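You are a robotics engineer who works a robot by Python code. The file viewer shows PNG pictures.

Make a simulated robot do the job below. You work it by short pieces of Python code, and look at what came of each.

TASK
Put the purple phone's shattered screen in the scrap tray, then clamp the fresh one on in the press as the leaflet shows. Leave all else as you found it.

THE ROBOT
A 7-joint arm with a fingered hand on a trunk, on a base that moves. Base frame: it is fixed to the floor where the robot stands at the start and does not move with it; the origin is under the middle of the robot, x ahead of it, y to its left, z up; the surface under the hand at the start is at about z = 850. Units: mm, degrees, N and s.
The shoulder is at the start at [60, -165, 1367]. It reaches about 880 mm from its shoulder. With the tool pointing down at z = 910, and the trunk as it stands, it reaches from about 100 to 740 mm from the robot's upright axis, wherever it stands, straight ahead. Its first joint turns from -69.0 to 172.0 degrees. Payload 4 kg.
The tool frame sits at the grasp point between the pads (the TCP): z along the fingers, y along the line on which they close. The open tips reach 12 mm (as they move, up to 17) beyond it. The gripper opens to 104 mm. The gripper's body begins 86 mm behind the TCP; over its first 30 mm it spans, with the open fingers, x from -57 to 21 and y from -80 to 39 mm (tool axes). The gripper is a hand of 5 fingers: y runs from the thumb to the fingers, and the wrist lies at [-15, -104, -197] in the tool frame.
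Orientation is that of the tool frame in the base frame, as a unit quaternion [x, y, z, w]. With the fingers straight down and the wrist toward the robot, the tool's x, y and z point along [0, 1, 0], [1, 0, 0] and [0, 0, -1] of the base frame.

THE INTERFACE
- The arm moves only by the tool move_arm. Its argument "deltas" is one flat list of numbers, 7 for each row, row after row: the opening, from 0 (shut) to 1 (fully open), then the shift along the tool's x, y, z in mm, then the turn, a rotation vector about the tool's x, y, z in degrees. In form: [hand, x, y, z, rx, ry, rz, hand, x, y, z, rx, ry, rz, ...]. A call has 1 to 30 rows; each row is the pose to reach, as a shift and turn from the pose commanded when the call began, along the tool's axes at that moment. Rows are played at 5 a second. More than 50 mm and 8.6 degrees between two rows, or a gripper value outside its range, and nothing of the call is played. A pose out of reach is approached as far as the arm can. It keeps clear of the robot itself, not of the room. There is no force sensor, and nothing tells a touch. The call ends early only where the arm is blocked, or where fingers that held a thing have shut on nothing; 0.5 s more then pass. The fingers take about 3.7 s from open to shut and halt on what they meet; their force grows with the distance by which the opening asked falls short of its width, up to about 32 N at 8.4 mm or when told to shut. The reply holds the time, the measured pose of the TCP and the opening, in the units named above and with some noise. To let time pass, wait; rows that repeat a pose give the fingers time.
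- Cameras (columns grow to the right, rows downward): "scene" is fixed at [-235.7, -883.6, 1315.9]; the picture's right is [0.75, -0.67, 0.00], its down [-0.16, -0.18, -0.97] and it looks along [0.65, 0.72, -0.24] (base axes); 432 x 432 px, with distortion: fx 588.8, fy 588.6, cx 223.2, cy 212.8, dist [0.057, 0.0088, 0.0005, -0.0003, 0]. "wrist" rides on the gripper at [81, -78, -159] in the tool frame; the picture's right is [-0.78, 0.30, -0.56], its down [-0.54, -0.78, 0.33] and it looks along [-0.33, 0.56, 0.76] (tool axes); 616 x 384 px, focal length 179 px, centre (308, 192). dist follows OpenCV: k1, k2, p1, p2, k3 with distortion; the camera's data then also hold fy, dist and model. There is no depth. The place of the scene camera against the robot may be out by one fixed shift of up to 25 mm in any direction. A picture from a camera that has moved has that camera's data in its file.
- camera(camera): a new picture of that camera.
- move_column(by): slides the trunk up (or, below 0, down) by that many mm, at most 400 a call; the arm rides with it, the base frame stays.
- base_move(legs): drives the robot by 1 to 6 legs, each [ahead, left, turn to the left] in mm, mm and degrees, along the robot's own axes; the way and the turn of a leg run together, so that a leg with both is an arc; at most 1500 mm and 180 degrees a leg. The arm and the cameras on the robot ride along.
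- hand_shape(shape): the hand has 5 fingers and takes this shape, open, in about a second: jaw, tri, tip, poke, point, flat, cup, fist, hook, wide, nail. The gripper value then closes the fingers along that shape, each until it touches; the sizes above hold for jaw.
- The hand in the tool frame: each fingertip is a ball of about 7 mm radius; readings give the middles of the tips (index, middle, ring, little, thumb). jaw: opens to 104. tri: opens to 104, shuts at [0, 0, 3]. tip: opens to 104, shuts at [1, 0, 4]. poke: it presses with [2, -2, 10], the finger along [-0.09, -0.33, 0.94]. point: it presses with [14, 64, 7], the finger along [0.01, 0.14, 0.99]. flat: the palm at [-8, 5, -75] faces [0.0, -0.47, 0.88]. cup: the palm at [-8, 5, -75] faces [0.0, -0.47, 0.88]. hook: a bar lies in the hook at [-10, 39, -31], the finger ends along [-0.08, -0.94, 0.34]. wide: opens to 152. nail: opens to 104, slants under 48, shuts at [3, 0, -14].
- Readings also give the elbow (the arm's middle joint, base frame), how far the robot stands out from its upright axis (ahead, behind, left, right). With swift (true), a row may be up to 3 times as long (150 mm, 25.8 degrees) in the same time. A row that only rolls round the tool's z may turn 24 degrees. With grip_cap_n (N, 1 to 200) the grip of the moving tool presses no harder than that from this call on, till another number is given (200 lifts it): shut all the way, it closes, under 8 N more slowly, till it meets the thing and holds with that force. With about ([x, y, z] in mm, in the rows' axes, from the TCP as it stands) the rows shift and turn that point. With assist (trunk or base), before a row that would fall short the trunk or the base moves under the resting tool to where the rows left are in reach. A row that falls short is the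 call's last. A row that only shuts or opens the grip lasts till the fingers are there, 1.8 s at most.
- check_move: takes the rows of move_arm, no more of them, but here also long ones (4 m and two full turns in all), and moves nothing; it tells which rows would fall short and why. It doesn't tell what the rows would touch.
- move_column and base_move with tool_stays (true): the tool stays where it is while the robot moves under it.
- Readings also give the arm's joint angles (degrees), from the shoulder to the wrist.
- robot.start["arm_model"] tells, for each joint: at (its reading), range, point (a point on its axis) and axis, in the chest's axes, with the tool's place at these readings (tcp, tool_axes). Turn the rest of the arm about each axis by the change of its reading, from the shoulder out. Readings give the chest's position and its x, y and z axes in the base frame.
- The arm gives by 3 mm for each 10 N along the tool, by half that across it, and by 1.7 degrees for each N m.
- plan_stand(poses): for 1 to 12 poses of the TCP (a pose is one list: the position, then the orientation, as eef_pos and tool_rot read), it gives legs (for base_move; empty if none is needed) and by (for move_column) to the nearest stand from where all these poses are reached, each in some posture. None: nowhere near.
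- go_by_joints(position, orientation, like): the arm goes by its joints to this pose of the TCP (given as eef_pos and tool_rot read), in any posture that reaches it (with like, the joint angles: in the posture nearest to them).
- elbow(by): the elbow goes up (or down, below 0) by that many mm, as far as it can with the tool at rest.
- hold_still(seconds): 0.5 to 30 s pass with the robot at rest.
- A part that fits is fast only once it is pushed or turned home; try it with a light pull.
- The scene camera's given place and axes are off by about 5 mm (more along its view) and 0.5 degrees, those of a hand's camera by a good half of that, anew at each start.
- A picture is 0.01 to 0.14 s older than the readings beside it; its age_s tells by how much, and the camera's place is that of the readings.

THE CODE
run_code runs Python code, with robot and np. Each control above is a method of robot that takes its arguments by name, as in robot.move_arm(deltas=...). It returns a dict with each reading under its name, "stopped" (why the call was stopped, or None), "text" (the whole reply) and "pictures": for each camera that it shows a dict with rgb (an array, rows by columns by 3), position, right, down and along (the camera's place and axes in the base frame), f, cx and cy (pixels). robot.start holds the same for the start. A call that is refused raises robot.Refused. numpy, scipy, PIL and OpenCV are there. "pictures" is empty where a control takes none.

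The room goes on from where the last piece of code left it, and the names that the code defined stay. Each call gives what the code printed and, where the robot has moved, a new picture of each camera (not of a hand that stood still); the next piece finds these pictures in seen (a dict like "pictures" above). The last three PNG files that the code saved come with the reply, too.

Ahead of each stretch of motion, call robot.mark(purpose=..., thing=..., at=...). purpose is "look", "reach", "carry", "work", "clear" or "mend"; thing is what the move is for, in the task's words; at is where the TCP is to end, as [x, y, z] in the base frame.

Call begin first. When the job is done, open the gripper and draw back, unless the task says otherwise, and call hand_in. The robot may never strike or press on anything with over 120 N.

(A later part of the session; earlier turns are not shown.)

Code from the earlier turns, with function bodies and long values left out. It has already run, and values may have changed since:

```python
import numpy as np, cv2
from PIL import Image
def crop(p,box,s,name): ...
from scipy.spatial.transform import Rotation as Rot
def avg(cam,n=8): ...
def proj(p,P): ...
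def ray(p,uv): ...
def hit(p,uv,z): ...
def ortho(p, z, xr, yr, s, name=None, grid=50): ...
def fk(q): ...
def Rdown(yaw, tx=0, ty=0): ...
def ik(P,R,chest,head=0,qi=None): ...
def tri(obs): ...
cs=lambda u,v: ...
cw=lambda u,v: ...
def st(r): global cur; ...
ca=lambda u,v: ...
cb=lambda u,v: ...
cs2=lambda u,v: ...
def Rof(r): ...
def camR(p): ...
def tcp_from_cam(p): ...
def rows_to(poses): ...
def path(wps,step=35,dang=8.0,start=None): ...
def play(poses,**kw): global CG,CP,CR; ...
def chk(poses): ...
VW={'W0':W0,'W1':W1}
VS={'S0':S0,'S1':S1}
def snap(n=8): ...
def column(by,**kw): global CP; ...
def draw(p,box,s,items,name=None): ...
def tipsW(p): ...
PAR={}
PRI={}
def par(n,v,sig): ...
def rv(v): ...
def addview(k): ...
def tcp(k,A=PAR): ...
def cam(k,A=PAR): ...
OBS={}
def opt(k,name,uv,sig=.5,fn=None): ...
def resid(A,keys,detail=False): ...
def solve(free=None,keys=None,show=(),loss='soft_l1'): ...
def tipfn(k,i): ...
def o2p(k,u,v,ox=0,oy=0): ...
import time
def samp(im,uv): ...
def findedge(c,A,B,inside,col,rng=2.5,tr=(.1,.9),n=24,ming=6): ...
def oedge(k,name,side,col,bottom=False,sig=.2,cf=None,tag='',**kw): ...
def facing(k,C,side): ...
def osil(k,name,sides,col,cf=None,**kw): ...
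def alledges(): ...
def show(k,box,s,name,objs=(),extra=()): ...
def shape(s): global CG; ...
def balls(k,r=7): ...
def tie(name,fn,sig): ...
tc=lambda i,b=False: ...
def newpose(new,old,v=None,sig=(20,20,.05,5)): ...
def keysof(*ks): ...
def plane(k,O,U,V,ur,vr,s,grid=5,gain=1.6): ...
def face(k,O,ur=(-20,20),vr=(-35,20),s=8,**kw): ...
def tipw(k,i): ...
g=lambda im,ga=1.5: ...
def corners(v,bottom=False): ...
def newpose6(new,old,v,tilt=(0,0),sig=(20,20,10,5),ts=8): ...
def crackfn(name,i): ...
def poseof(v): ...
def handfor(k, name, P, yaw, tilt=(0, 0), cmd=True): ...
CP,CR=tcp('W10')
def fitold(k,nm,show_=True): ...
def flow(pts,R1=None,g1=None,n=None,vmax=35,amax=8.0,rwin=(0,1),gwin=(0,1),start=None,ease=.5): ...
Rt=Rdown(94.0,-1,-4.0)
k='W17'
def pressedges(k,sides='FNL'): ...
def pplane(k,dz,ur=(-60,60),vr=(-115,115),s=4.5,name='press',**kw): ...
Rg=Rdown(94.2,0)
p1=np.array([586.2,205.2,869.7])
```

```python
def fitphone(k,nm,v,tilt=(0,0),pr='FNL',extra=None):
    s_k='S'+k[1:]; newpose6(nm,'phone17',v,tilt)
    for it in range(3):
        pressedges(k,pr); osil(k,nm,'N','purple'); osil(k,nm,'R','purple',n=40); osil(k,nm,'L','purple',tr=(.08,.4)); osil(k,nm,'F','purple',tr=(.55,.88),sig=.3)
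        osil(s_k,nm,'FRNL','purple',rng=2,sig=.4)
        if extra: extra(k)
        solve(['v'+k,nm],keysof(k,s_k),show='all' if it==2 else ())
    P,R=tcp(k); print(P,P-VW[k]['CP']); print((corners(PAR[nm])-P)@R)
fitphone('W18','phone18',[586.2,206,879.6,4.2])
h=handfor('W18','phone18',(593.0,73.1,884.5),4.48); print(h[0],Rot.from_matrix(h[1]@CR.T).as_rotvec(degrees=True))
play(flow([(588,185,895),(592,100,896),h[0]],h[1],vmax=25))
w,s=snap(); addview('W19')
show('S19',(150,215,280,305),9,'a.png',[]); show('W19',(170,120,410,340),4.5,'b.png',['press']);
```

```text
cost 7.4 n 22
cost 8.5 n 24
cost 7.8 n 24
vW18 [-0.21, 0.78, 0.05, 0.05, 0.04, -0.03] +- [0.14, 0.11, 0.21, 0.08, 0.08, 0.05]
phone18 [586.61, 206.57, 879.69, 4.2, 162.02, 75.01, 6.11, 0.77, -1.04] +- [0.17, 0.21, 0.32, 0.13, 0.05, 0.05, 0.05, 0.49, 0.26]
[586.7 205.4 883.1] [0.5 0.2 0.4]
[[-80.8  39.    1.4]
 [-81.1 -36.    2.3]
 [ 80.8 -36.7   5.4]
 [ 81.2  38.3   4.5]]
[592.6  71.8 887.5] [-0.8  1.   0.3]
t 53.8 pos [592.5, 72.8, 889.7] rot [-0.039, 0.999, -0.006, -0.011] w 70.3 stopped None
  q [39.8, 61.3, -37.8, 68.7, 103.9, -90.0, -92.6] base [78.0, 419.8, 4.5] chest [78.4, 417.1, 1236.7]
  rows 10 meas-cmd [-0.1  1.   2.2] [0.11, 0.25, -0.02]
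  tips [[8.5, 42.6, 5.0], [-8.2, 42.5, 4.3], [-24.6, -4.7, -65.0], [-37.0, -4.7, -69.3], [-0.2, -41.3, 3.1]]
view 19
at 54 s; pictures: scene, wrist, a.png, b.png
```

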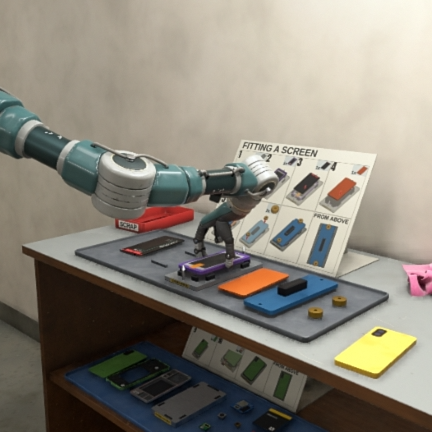

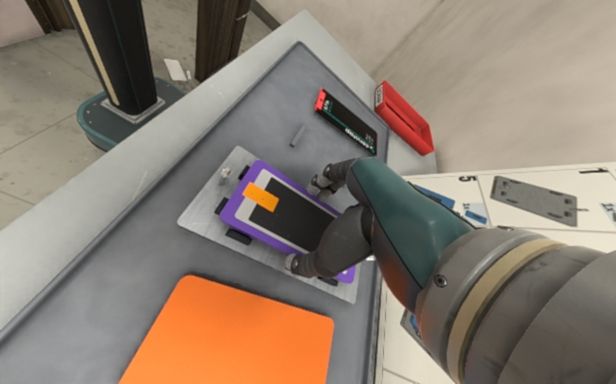

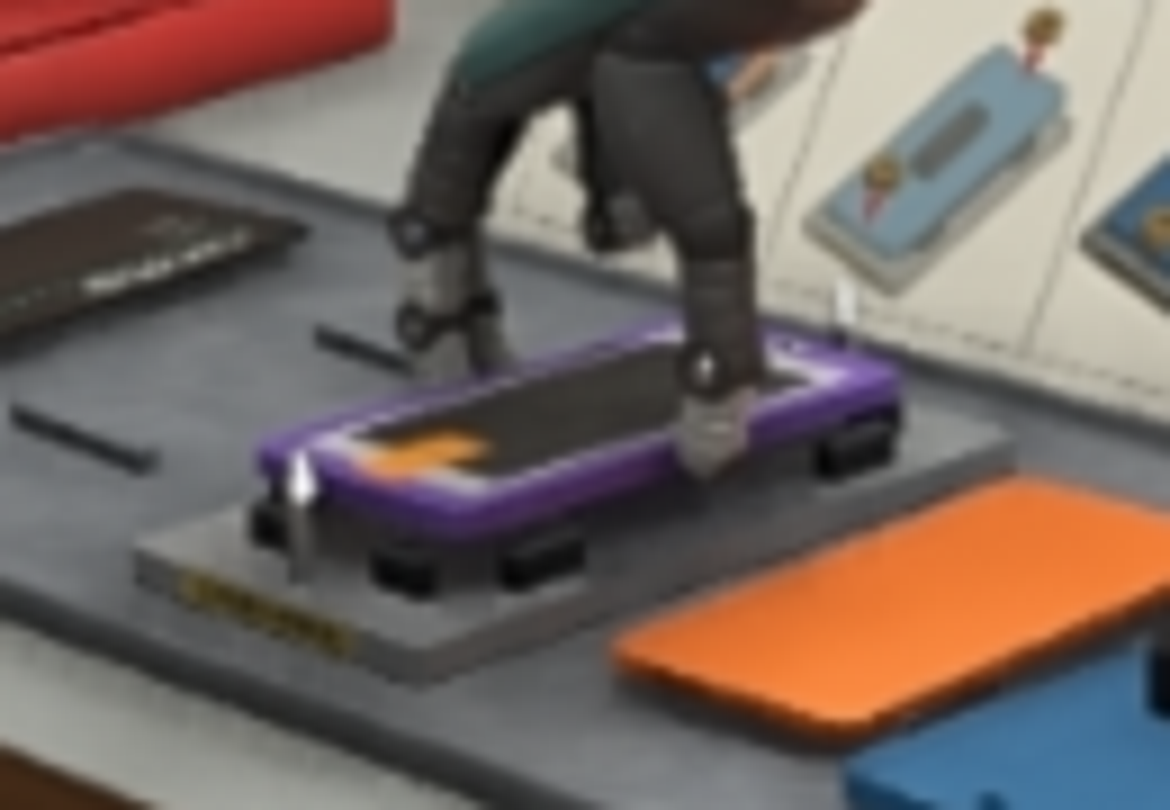

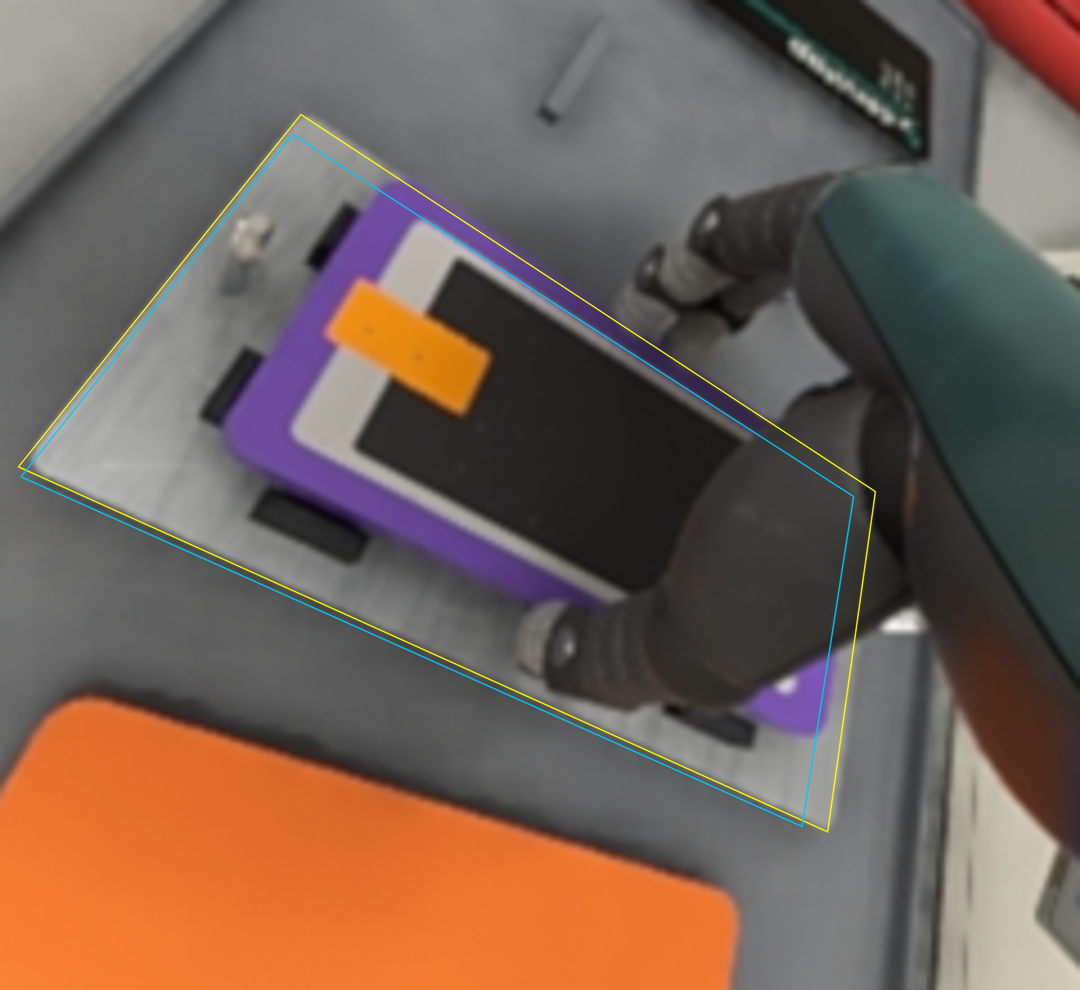

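```python
class Rec(dict):
    def __getitem__(s,k): s.used.add(k); return dict.__getitem__(s,k)
def solve(free=None,keys=None,show=(),iters=6,quiet=False):
    free=list(PAR) if free is None else free; keys=list(OBS) if keys is None else [k for k in keys if k in OBS]
    idx={};n=0
    for f in free: idx[f]=np.arange(n,n+len(PAR[f])); n+=len(PAR[f])
    dep={f:[] for f in free}; ri={}; m=0
    for key in keys:
        A=Rec(PAR); A.used=set(); r=resid(A,[key]); ri[key]=np.arange(m,m+len(r)); m+=len(r)
        for f in A.used:
            if f in dep: dep[f].append(key)
    mu=np.concatenate([PRI[f][0] for f in free]); sg=np.concatenate([PRI[f][1] for f in free])
    for it in range(iters):
        r=resid(PAR,keys); J=np.zeros((m,n)); x=np.concatenate([PAR[f] for f in free])
        for f in free:
            if not dep[f]: continue
            rows=np.concatenate([ri[k] for k in dep[f]])
            for j,col in enumerate(idx[f]):
                A=dict(PAR); v=PAR[f].copy(); h=1e-3*min(sg[col],1); v[j]+=h; A[f]=v; J[rows,col]=(resid(A,dep[f])-r[rows])/h
        w=1/np.sqrt(1+(r/2)**2); H=(J.T*w)@J+np.diag(1/sg**2); g=(J.T*w)@r+(x-mu)/sg**2; dx=-np.linalg.solve(H,g); x=x+dx
        for f in free: PAR[f]=x[idx[f]]
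        if -g@dx<.02: break
    sd=np.sqrt(np.diag(np.linalg.inv(H))); r=resid(PAR,keys)
    if show: 
        print('rms',round(float(np.sqrt(np.mean(r**2))),2),'n',m,'bad',[(k,np.round(r[ri[k]],1).tolist()) for k in keys if np.abs(r[ri[k]]).max()>3])
    for f in (free if show=='all' else show): print(f,np.round(PAR[f],4 if f in('wi','si') else 2).tolist(),'+-',np.round(sd[idx[f]],3 if f in('wi','si') else 2).tolist())
par('stops',[38.1,81.7,5.7,9,56,24,21.5,16],[1,1,1,2,1,1,1,1])
def stopcf(kind,sx,sy):
    def cf(A,bt):
        hw,hl,t,h,xc,ls,yc,le=A['stops']; p=A['press']; R=rv([0,0,p[3]])
        if kind=='s': c=p[:3]+R@[sx*xc,sy*(hw+t/2),h]; return corners([*c,p[3],ls,t,h],bt)
        c=p[:3]+R@[sx*(hl+t/2),sy*yc,h]; return corners([*c,p[3],t,le,h],bt)
    return cf
def stopedges(k,which):
    for kind,sx,sy,sides in which:
        osil(k,'stop%s%d%d'%(kind,sx,sy),sides,'dark',cf=stopcf(kind,sx,sy),rng=1.5,tr=(.25,.75),n=8,sig=.35)
ALLST=[('s',a,b,'RL') for a in(1,-1) for b in(1,-1)]+[('e',a,b,'FN') for a in(1,-1) for b in(1,-1)]
for k in('W1','W2','W3','W17'): stopedges(k,ALLST)
def ex19(k):
    stopedges(k,[('s',-1,-1,'R'),('s',1,-1,'R'),('e',-1,1,'N'),('e',-1,-1,'N')]); osil(k,'pad','FNL','orange',sig=.3); osil(k,'fresh','FRNL','nogreen',sig=.3)
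    oedge(k,'press','F','bright',tr=(.6,.93)); oedge(k,'press','L','bright',tr=(.03,.12),n=8,sig=.3)
fitphone('W19','phone19',[593,73.5,885.5,4.5],pr='NR',extra=ex19)
def inhand(A,k,nm):
    P,R=tcp(k,A); Po,Ro=poseof(A[nm]); return R.T@(Po-P),R.T@Ro
def samehold(k1,n1,k2,n2):
    def f(A):
        p1,R1=inhand(A,k1,n1); p2,R2=inhand(A,k2,n2); return np.r_[p1-p2,np.degrees(cv2.Rodrigues(R1@R2.T)[0].ravel())]
    tie('hold'+n2,f,.1)
samehold('W18','phone18','W19','phone19')
def sameshape(nm,ref):
    PRI[nm][1][4:7]=5; tie('shape'+nm,lambda A:A[nm][4:7]-A[ref][4:7],.05)
for n in('phone18','phone19'): sameshape(n,'phone')
for key in list(OBS):
    if key[0] in('W13','S13','W10'): OBS.pop(key)
t=time.time(); solve(show=['wm','wi','sm','bias','press','stops','phone17','phone18','phone19','vW19','fresh','pad','plate','stipN','stipF']); print(time.time()-t)
print(tcp('W19')[0]-CP)
show('S19',(150,215,280,305),9,'a.png',['phone19']); show('W19',(170,120,410,340),4.5,'b.png',['press','phone19']);
```

```text
no edge ('W2', 'stops1-1R')
no edge ('W3', 'stops1-1R')
no edge ('W3', 'stops1-1Lb')
no edge ('W3', 'stops-1-1R')
no edge ('W3', 'stops-1-1Lb')
no edge ('W3', 'stope1-1F')
no edge ('W3', 'stope1-1Nb')
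no edge ('W3', 'stope-1-1F')
no edge ('W3', 'stope-1-1N')
no edge ('W17', 'stops1-1R')
no edge ('W17', 'stops1-1Lb')
no edge ('W17', 'stops-1-1R')
no edge ('W17', 'stops-1-1Lb')
no edge ('W17', 'stope1-1F')
no edge ('W17', 'stope1-1Nb')
no edge ('W17', 'stope-1-1Fb')
no edge ('W17', 'stope-1-1N')
rms 0.96 n 48 bad [(('W19', 'phone19L'), [-0.1, 3.9])]
vW19 [-0.38, -0.7, -0.78, -0.03, 0.05, 0.01] +- [0.09, 0.09, 0.16, 0.05, 0.07, 0.04]
phone19 [591.73, 73.41, 885.16, 5.58, 162.02, 75.01, 6.11, 0.15, 0.62] +- [0.13, 0.23, 0.28, 0.19, 0.05, 0.05, 0.05, 0.45, 0.24]
[592.1  71.6 888.6] [-0.6 -0.2  1.1]
[[-80.1  41.    1.9]
 [-81.6 -34.    2.9]
 [ 80.3 -37.3   4.9]
 [ 81.8  37.7   3.9]]
rms 0.69 n 608 bad [(('W2', 'freshNb'), [-1.0, -5.4]), (('W3', 'freshNb'), [0.9, -3.5]), (('S0', 'oldNb'), [-4.7, -0.6]), (('W5', 'freshNb'), [3.5, -1.5]), (('W19', 'phone19Rb'), [3.3, -0.4])]
wm [1.94, -2.26, -0.37, -0.22, -0.18, 0.33] +- [0.4, 0.55, 0.6, 0.09, 0.1, 0.07]
wi [-0.0016, -0.4902, -0.3777, -0.0] +- [0.002, 0.314, 0.252, 0.001]
sm [0.82, -3.59, -11.37, 0.06, -0.1, -0.15] +- [4.18, 3.49, 2.06, 0.06, 0.12, 0.06]
bias [0.28, 0.1] +- [0.05, 0.06]
press [593.12, 72.98, 863.22, 4.48, 216.08, 104.1, 10.0] +- [0.33, 0.36, 0.46, 0.08, 0.38, 0.22, 2.0]
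stops [38.03, 81.6, 5.77, 9.26, 56.0, 24.0, 21.5, 16.0] +- [0.11, 0.17, 0.13, 0.32, 1.0, 1.0, 1.0, 1.0]
phone17 [586.66, 204.82, 867.58, 4.15, 162.88, 74.17, 6.48] +- [0.49, 0.48, 0.56, 0.17, 0.68, 0.3, 0.43]
phone18 [587.05, 206.21, 879.81, 4.42, 162.87, 74.11, 6.49, 1.61, -0.58] +- [0.49, 0.5, 0.6, 0.14, 0.68, 0.3, 0.42, 0.45, 0.24]
phone19 [592.35, 72.56, 885.44, 4.98, 162.88, 74.11, 6.49, 0.97, 0.72] +- [0.45, 0.46, 0.61, 0.15, 0.68, 0.3, 0.42, 0.45, 0.24]
vW19 [-0.2, -0.81, -0.63, -0.03, 0.05, 0.0] +- [0.23, 0.25, 0.23, 0.06, 0.07, 0.05]
fresh [600.65, 325.27, 862.55, 11.04, 163.41, 73.86, 2.11] +- [0.5, 0.67, 0.56, 0.11, 0.48, 0.35, 0.38]
pad [604.47, -42.17, 864.32, 7.5, 160.87, 74.27, 3.09] +- [0.42, 0.41, 0.5, 0.13, 0.43, 0.39, 0.56]
plate [612.18, -143.89, 868.93, 2.47, 213.68, 75.01, 8.35] +- [0.58, 0.48, 0.64, 0.16, 0.82, 0.56, 0.58]
stipN [496.08, 65.71, 895.96] +- [0.38, 0.44, 0.87]
stipF [689.86, 80.8, 895.97] +- [0.85, 0.66, 0.87]
3.2906932830810547
[-0.4 -0.3  1.2]
at 54 s; pictures: a.png, b.png
```

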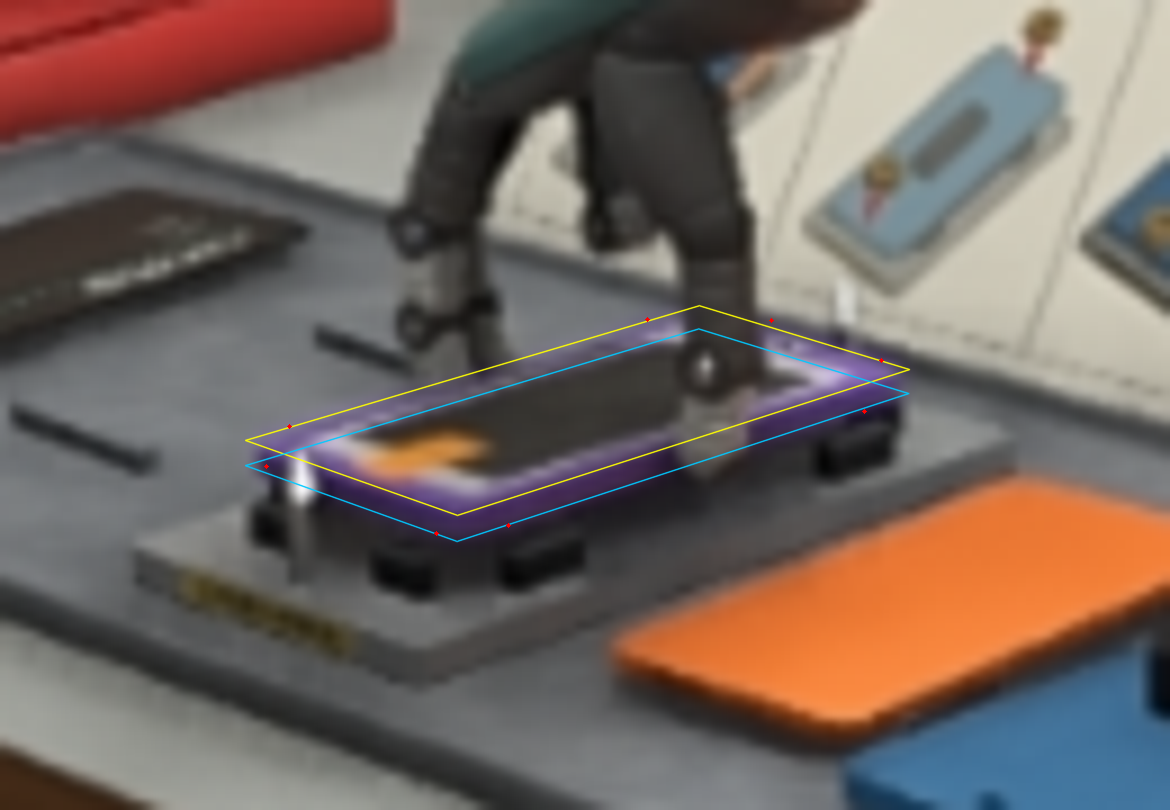

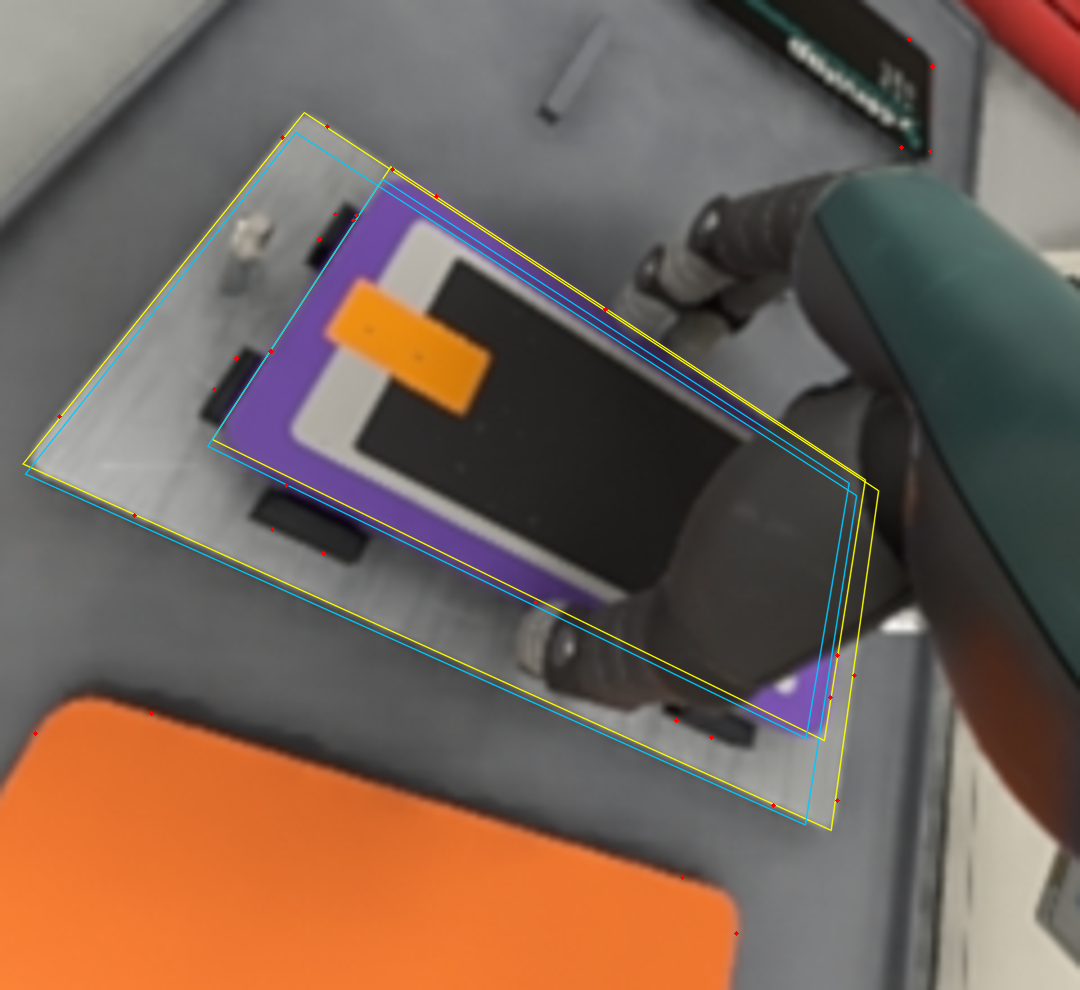

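```python
h=handfor('W19','phone19',(593.1,73.0,873.2),4.68,(.5,.25)); print(h[0])
robot.mark(purpose='carry',thing="purple phone",at=h[0].round(1).tolist())
play(path([(h[0]+[0,0,9],h[1],None,4),(h[0],h[1],None,2.3)]))
w,s=snap(); addview('W20')
fitphone('W20','phone20',[593.1,73,873.2,4.5],pr='NR',extra=ex19)
show('S20',(150,215,280,305),9,'a.png',[]); show('W20',(170,120,410,340),4.5,'b.png');
```

```text
[593.4  72.3 875.3]
t 55.2 pos [593.8, 72.1, 876.0] rot [-0.035, 0.999, -0.01, -0.004] w 70.2 stopped None
  q [38.6, 60.9, -37.9, 68.7, 103.2, -88.0, -93.1] base [78.0, 419.8, 4.5] chest [78.1, 417.4, 1236.7]
  rows 5 meas-cmd [ 0.4 -0.2  0.7] [0.11, -0.06, -0.17]
  tips [[8.5, 42.6, 5.0], [-8.2, 42.5, 4.3], [-24.6, -4.7, -65.0], [-37.0, -4.7, -69.3], [-0.2, -41.3, 3.1]]
view 20
rms 0.9 n 48 bad []
vW20 [0.06, 0.25, 0.18, -0.09, 0.04, -0.02] +- [0.08, 0.09, 0.15, 0.05, 0.06, 0.04]
phone20 [593.46, 72.93, 874.75, 4.42, 162.87, 74.16, 6.48, -1.49, -1.1] +- [0.12, 0.19, 0.29, 0.12, 0.05, 0.05, 0.05, 0.5, 0.26]
[593.4  72.2 876.9] [-0.  -0.1  1.6]
[[-81.3  38.5  -0.1]
 [-81.9 -35.7  -0.5]
 [ 80.9 -36.9   4.3]
 [ 81.5  37.3   4.7]]
at 55 s; pictures: scene, wrist, a.png, b.png
```

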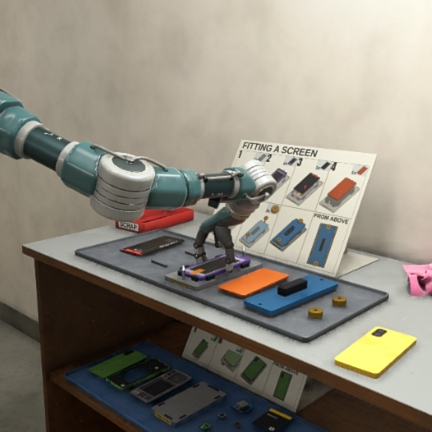

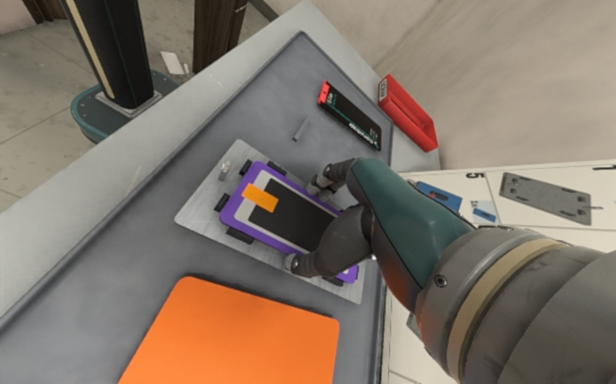

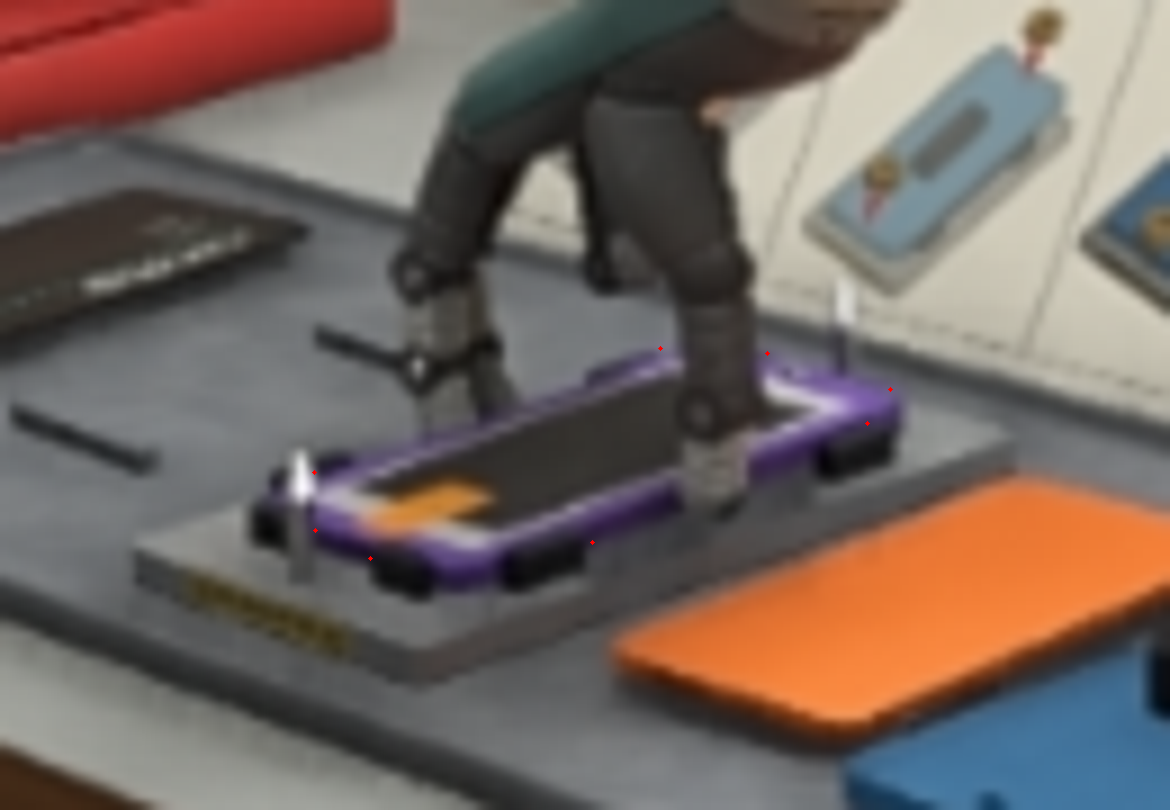

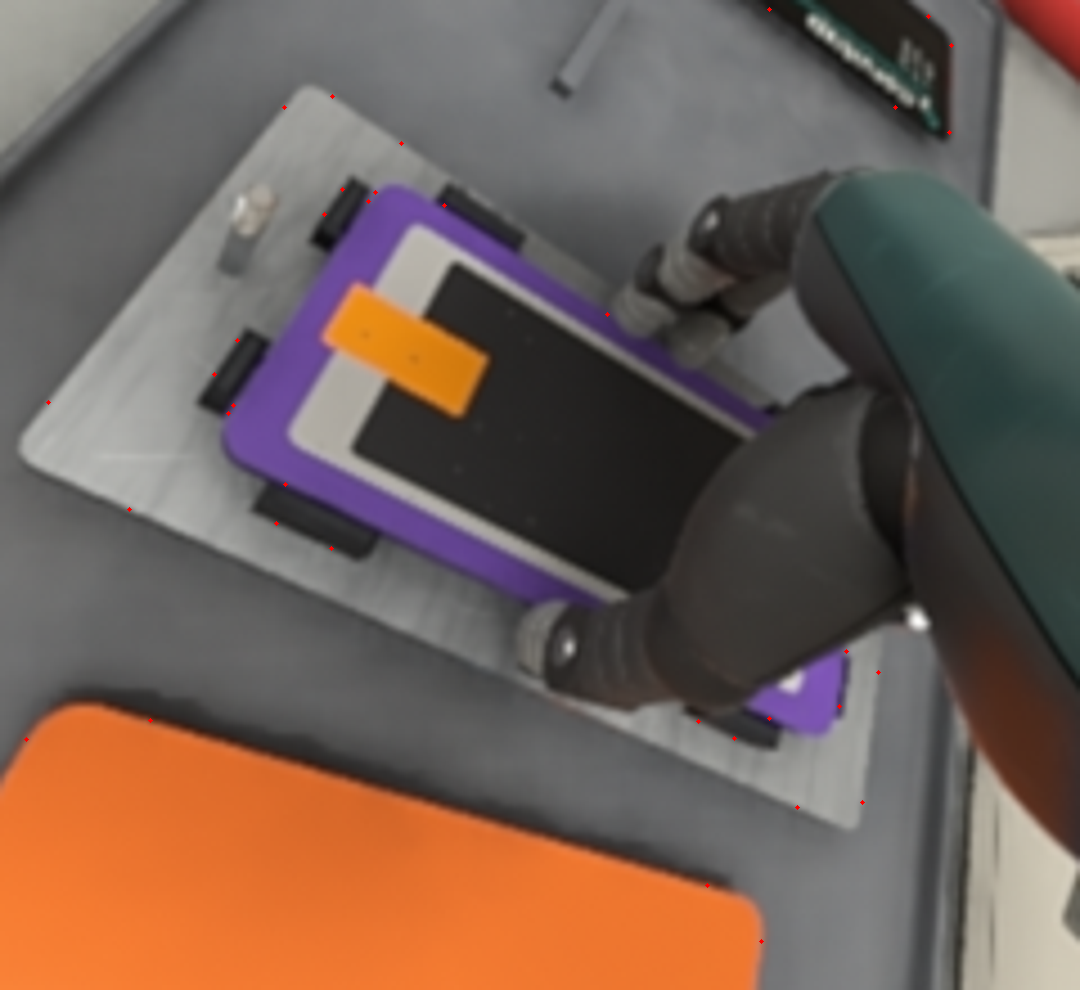

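```python
p1=CP+[-0.3,0,-1.0]
robot.mark(purpose='clear',thing="purple phone",at=[593,80,915])
play([(p1,CR,0.55),(p1,CR,0.70),(p1,CR,0.80)]+flow([p1+[0,0,20],(593,80,915)],g1=0.86,start=(p1,CR,.80),vmax=16))
w,s=snap(); addview('W21')
fitphone('W21','phone21',[593.1,73,870.2,4.5],pr='NR',extra=ex19)
show('S21',(150,215,280,305),9,'a.png',[]); show('W21',(150,130,390,350),4.5,'b.png');
```

```text
t 57.5 pos [591.6, 79.5, 915.8] rot [-0.036, 0.999, -0.011, -0.007] w 89.0 stopped None
  q [40.4, 62.9, -36.5, 73.4, 104.0, -90.4, -88.3] base [78.0, 419.8, 4.5] chest [78.2, 417.5, 1236.7]
  rows 7 meas-cmd [-1.4 -0.5  0.8] [-0.02, 0.28, -0.05]
  tips [[9.0, 50.7, 4.0], [-9.1, 51.8, 4.5], [-24.7, -7.0, -56.4], [-36.3, -8.9, -62.8], [-0.3, -52.2, 3.0]]
view 21
rms 0.85 n 46 bad [(('S21', 'phone21Nb'), [-0.3, 3.8])]
vW21 [0.78, 0.05, -0.45, -0.11, -0.04, -0.03] +- [0.11, 0.1, 0.18, 0.05, 0.07, 0.04]
phone21 [593.69, 72.54, 872.15, 4.45, 162.88, 74.16, 6.48, 0.38, 0.57] +- [0.17, 0.19, 0.32, 0.14, 0.05, 0.05, 0.05, 0.56, 0.28]
[592.4  79.8 915.5] [-0.6 -0.2  0.5]
[[-82.4  31.4  42.2]
 [-83.  -42.7  44.4]
 [ 79.9 -44.   44.8]
 [ 80.4  30.1  42.6]]
at 58 s; pictures: scene, wrist, a.png, b.png
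```

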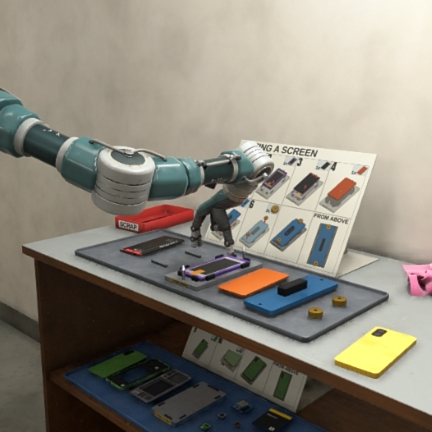

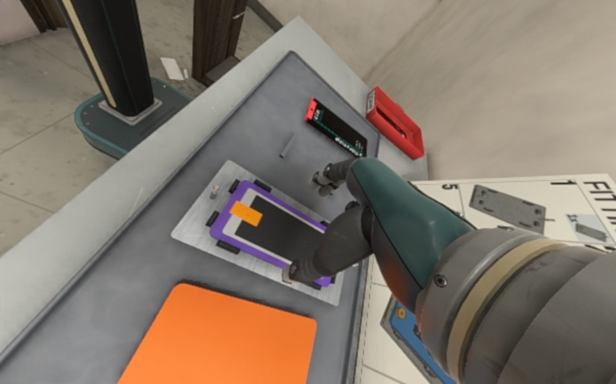

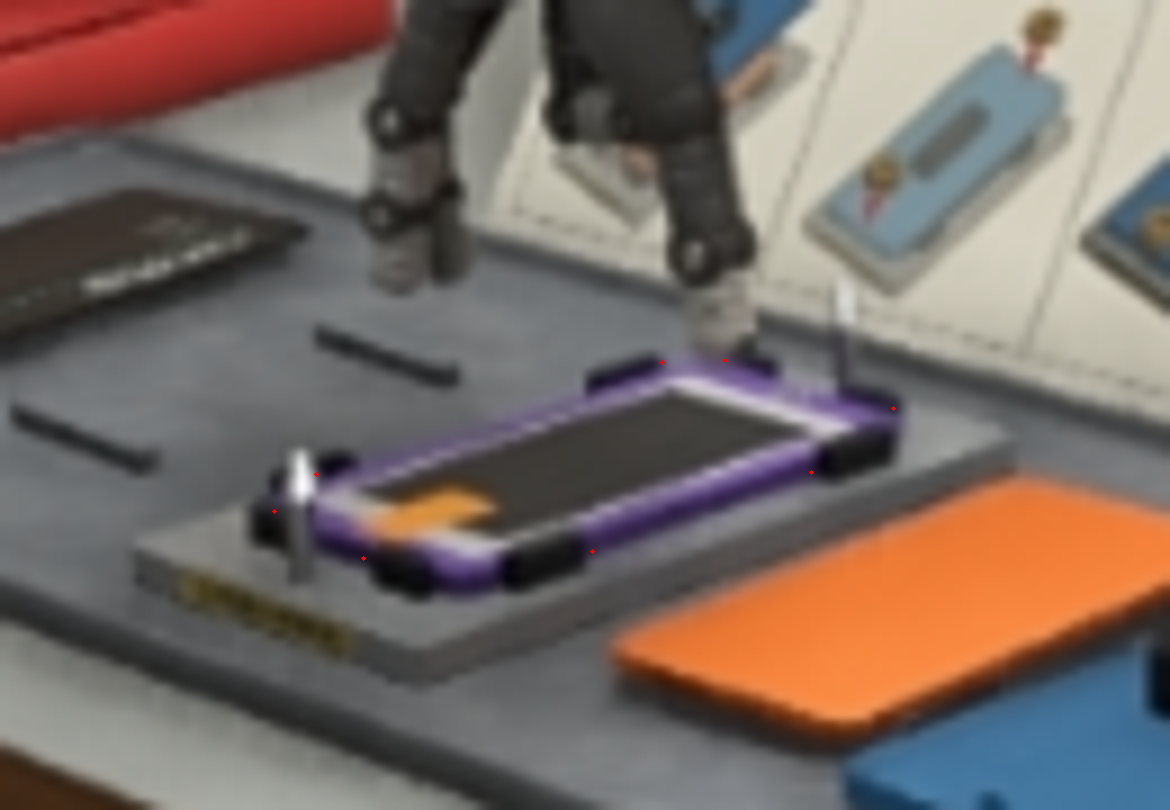

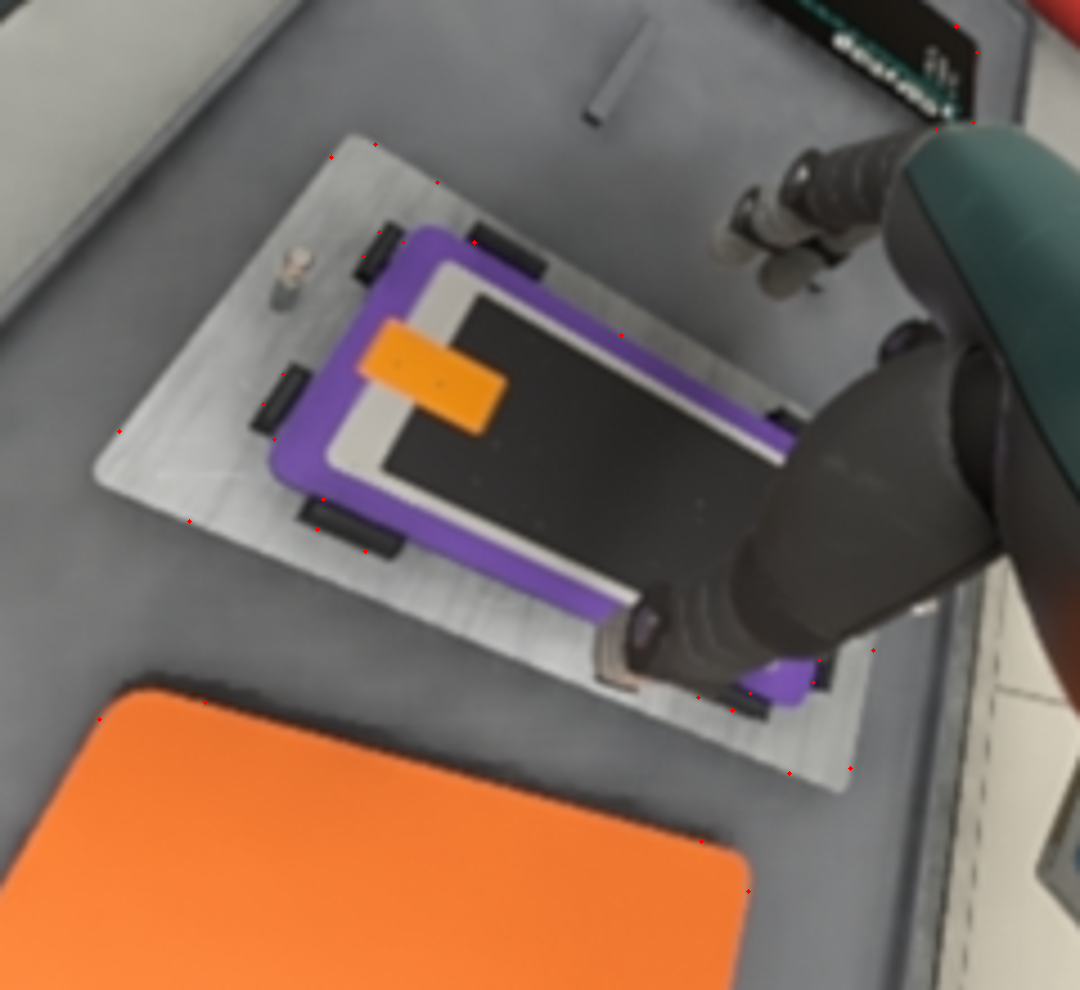

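```python
par('bat',[0,0,0,112,54],[5,.2,.3,10,6])
def batcf(nm):
    def cf(A,bt):
        P,R=poseof(A[nm]); b=A['bat']; c=P+R@b[:3]; return corners([*c,A[nm][3],b[3],b[4],0,*A[nm][7:]],False)
    return cf
Image.fromarray(np.hstack([pplane('W17',0,name='phone17',grid=10,gain=1,s=4),pplane('W21',0,name='phone21',grid=10,gain=1,s=4),pplane('S21',0,name='phone21',grid=10,gain=1,s=4)])).save('b.png')
for n in('phone20','phone21'): sameshape(n,'phone')
for key in list(OBS):
    if key[0] in('S20','S21') and 'phone' in key[1]: OBS.pop(key)
par('riser',[536,206,858.5,1.5,6,60,5.5],[5,5,3,2,2,6,2]); tie('riser',lambda A:A['riser'][2]-A['riser'][6]-853.2,.6)
for it in range(3):
    for k,nm in[('17','phone17'),('18','phone18'),('19','phone19'),('20','phone20'),('21','phone21')]:
        cf=batcf(nm); sk='S'+k if k!='17' else 'S16'
        oedge('W'+k,'bat','N','dark',cf=cf,rng=3); oedge('W'+k,'bat','L','dark',cf=cf,tr=(.05,.6),rng=1.5); oedge('W'+k,'bat','R','dark',cf=cf,tr=(.55,.95),rng=1.5)
        oedge(sk,'bat','F','dark',cf=cf,rng=1.5,sig=.3,tr=(.15,.85) if k in('17','21') else (.55,.9)); oedge(sk,'bat','L','dark',cf=cf,rng=1.2,sig=.3); oedge(sk,'bat','R','dark',cf=cf,rng=1.2,sig=.3)
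    osil('S21','phone21','RL','purple',rng=2,sig=.4,tr=(.3,.7)); osil('W21','phone21','R','purple',tr=(.5,.72)); osil('W21','phone21','L','purple',tr=(.3,.68)); osil('W21','phone21','N','purple',tr=(.37,.63))
    solve(show=['press','stops','bat','phone17','phone18','phone19','phone20','phone21','fresh','pad','plate'] if it==2 else ())
show('S21',(140,235,270,305),9,'a.png',['riser','phone21'],[('poly',batcf('phone21')(PAR,False))]); show('W21',(265,120,315,170),14,'c.png',['riser']);
```

```text
rms 0.68 n 757 bad [(('W2', 'freshNb'), [-0.9, -5.4]), (('W3', 'freshNb'), [0.9, -3.5]), (('S0', 'oldNb'), [-4.9, -0.8]), (('W5', 'freshNb'), [3.6, -1.6]), (('S16', 'phone17Nb'), [2.4, 3.1]), (('W19', 'phone19Rb'), [3.1, -1.4])]
press [593.13, 72.89, 863.17, 4.46, 216.14, 104.15, 10.0] +- [0.31, 0.35, 0.44, 0.08, 0.34, 0.2, 2.0]
stops [38.05, 81.63, 5.75, 9.21, 56.0, 24.0, 21.5, 16.0] +- [0.1, 0.16, 0.12, 0.31, 1.0, 1.0, 1.0, 1.0]
bat [0.23, -0.25, -0.52, 116.97, 53.9] +- [0.42, 0.11, 0.22, 0.92, 0.22]
phone17 [586.59, 204.85, 867.38, 4.1, 162.77, 74.38, 6.45] +- [0.41, 0.46, 0.51, 0.15, 0.46, 0.25, 0.35]
phone18 [587.09, 206.25, 879.74, 4.33, 162.79, 74.35, 6.47, 0.63, -0.43] +- [0.42, 0.47, 0.51, 0.13, 0.45, 0.24, 0.34, 0.32, 0.18]
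phone19 [592.35, 72.55, 885.36, 4.87, 162.79, 74.35, 6.47, 0.03, 0.87] +- [0.38, 0.42, 0.51, 0.13, 0.45, 0.24, 0.34, 0.31, 0.18]
phone20 [593.41, 72.98, 873.92, 4.33, 162.79, 74.34, 6.46, -1.35, -1.57] +- [0.38, 0.43, 0.56, 0.14, 0.45, 0.24, 0.34, 0.45, 0.28]
phone21 [593.64, 72.74, 870.86, 4.5, 162.78, 74.35, 6.46, -0.15, -0.04] +- [0.39, 0.42, 0.56, 0.22, 0.45, 0.24, 0.34, 0.46, 0.32]
fresh [600.77, 325.03, 862.86, 10.99, 163.28, 73.55, 2.44] +- [0.47, 0.64, 0.54, 0.11, 0.45, 0.33, 0.34]
pad [604.32, -42.22, 864.34, 7.48, 160.64, 74.16, 3.29] +- [0.37, 0.38, 0.49, 0.1, 0.35, 0.37, 0.55]
plate [612.11, -143.94, 868.84, 2.45, 213.73, 74.99, 8.45] +- [0.55, 0.46, 0.62, 0.15, 0.81, 0.56, 0.58]
at 58 s; pictures: b.png, a.png, c.png
```

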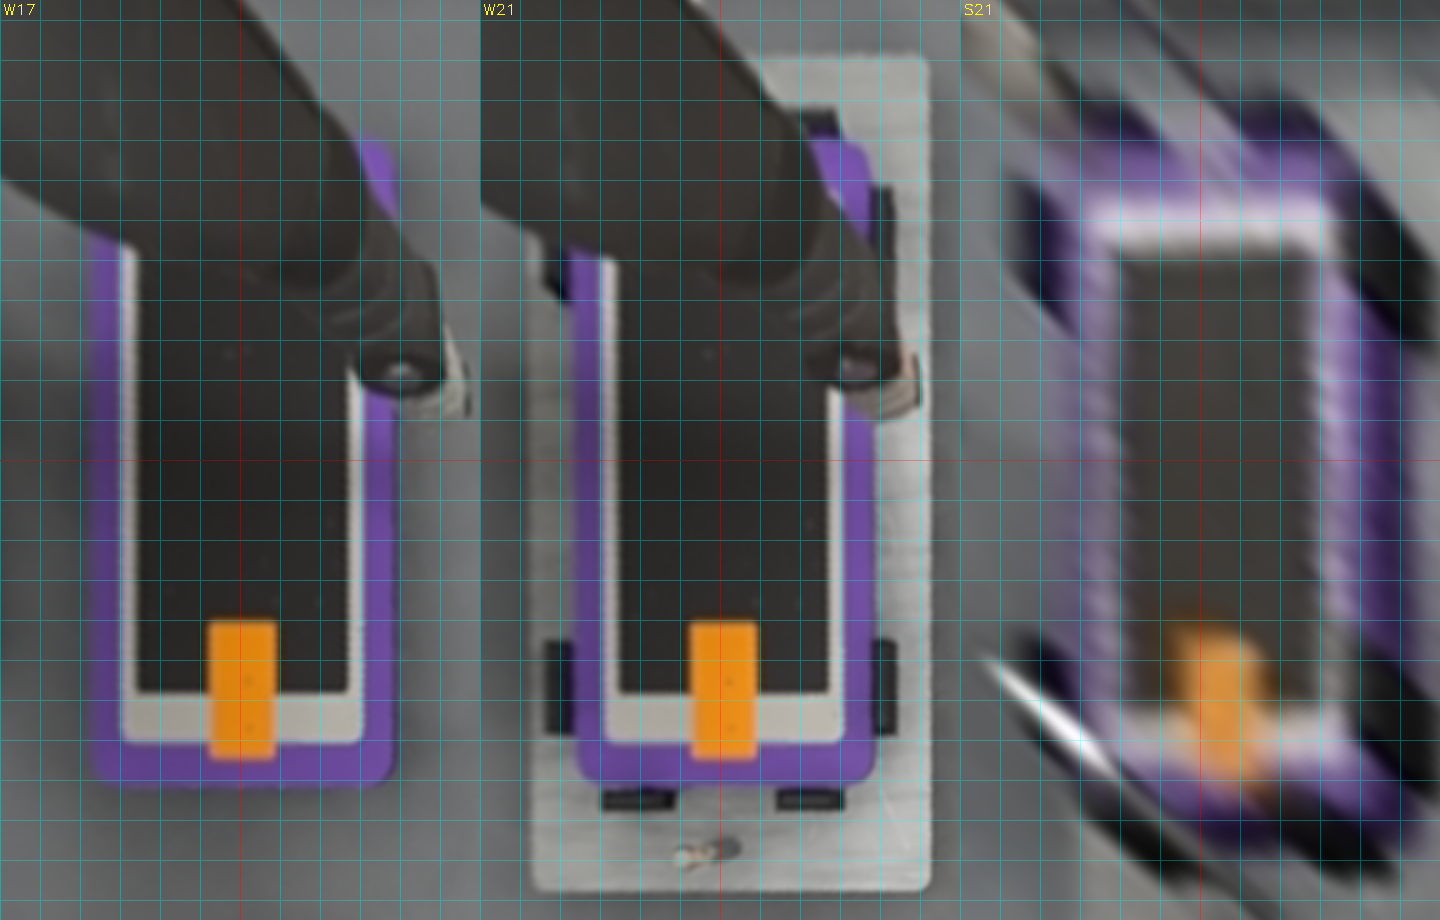

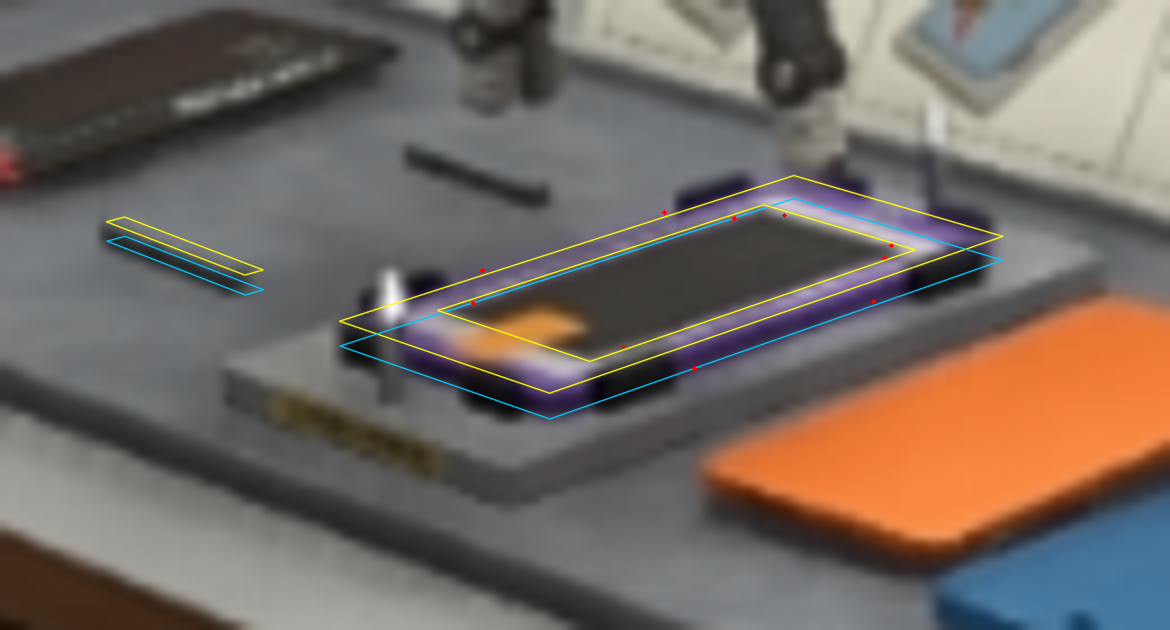

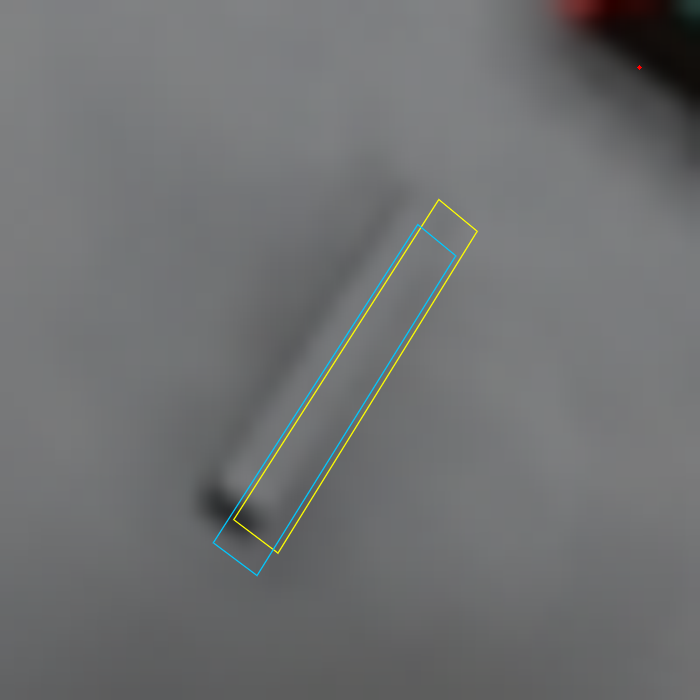

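```python
def yawof(R): return np.degrees(np.arctan2(R[1,1],R[0,1]))
def turnfn(R0,R1,dyaw):
    res=Rot.from_matrix((rv([0,0,dyaw])@R0).T@R1).as_rotvec(degrees=True)
    return lambda t: rv([0,0,dyaw*t])@R0@rv(res*t)
Rf=Rdown(-79,0)
pp=flow([(594,150,935),(598,290,935),(600.8,325,893)],turnfn(CR,Rf,-79-yawof(CR)),0.88,amax=8.4,ease=.15)
print(len(pp)); chk(pp+[(np.array([600.8,325,865.5]),Rf,.85)])
for cz in(1236,1300,1366,1410):
    q=np.array(cur['joint angles']); ch=np.array([78.2,417.5,cz])
    for P,R,g in pp+[(np.array([600.8,325,865.5]),Rf,.85)]: q,e,el=ik(P,R,ch,4.8,q)
    print(cz,q,round(e,2),el)
```

```text
24
every row is in reach
fingertips at the last pose, as now bent (base frame): [[620.0, 277.0, 862.0], [602.0, 272.0, 862.0], [575.0, 327.0, 922.0], [564.0, 327.0, 928.0], [591.0, 377.0, 863.0]]
1236 [  67.9   29.9  -90.    93.9   50.8 -112.2  147.3] 0.0 [ 443.4  134.7 1123. ]
1300 [  19.9   -3.4  -18.    87.   -35.6 -111.2   89.7] 0.0 [280.4 299.5 988.5]
1366 [  21.4    3.8  -28.5   77.2  -22.3 -105.9  104. ] 0.0 [ 290.8  260.6 1056.9]
1410 [ 19.3  -1.5 -21.6  69.  -30.  -96.7 103.1] 0.0 [ 277.5  289.2 1096.3]
at 58 s; pictures: scene, wrist
```

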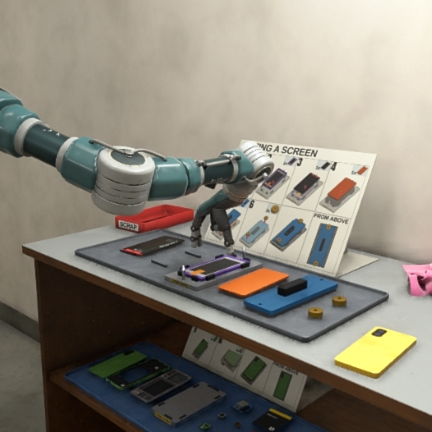

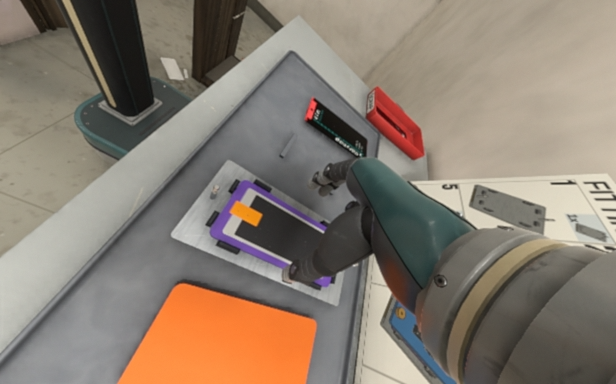

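```python
robot.mark(purpose='reach',thing="fresh screen",at=[600.8,325,865.8])
play(pp); print(cur['elbow'])
w,s=snap(); addview('W22')
show('S22',(90,190,220,290),9,'a.png',['fresh'],balls('S22')); show('W22',(100,60,500,384),3,'b.png',['fresh','press'],balls('W22'));
```

```text
t 62.7 pos [602.0, 325.2, 893.7] rot [0.996, 0.093, 0.001, 0.002] w 91.0 stopped None
  q [71.1, 30.4, -89.5, 96.7, 53.6, -115.4, 148.3] base [78.0, 419.8, 4.5] chest [79.4, 418.8, 1235.6]
  rows 24 meas-cmd [1.2 0.2 0.7] [-0.22, -0.14, -0.33]
  tips [[9.3, 52.2, 4.0], [-9.1, 53.0, 4.2], [-24.7, -7.0, -56.4], [-36.3, -8.9, -62.8], [-0.4, -53.8, 2.7]]
[450.1, 132.4, 1140.7]
view 22
at 63 s; pictures: scene, wrist, a.png, b.png
```

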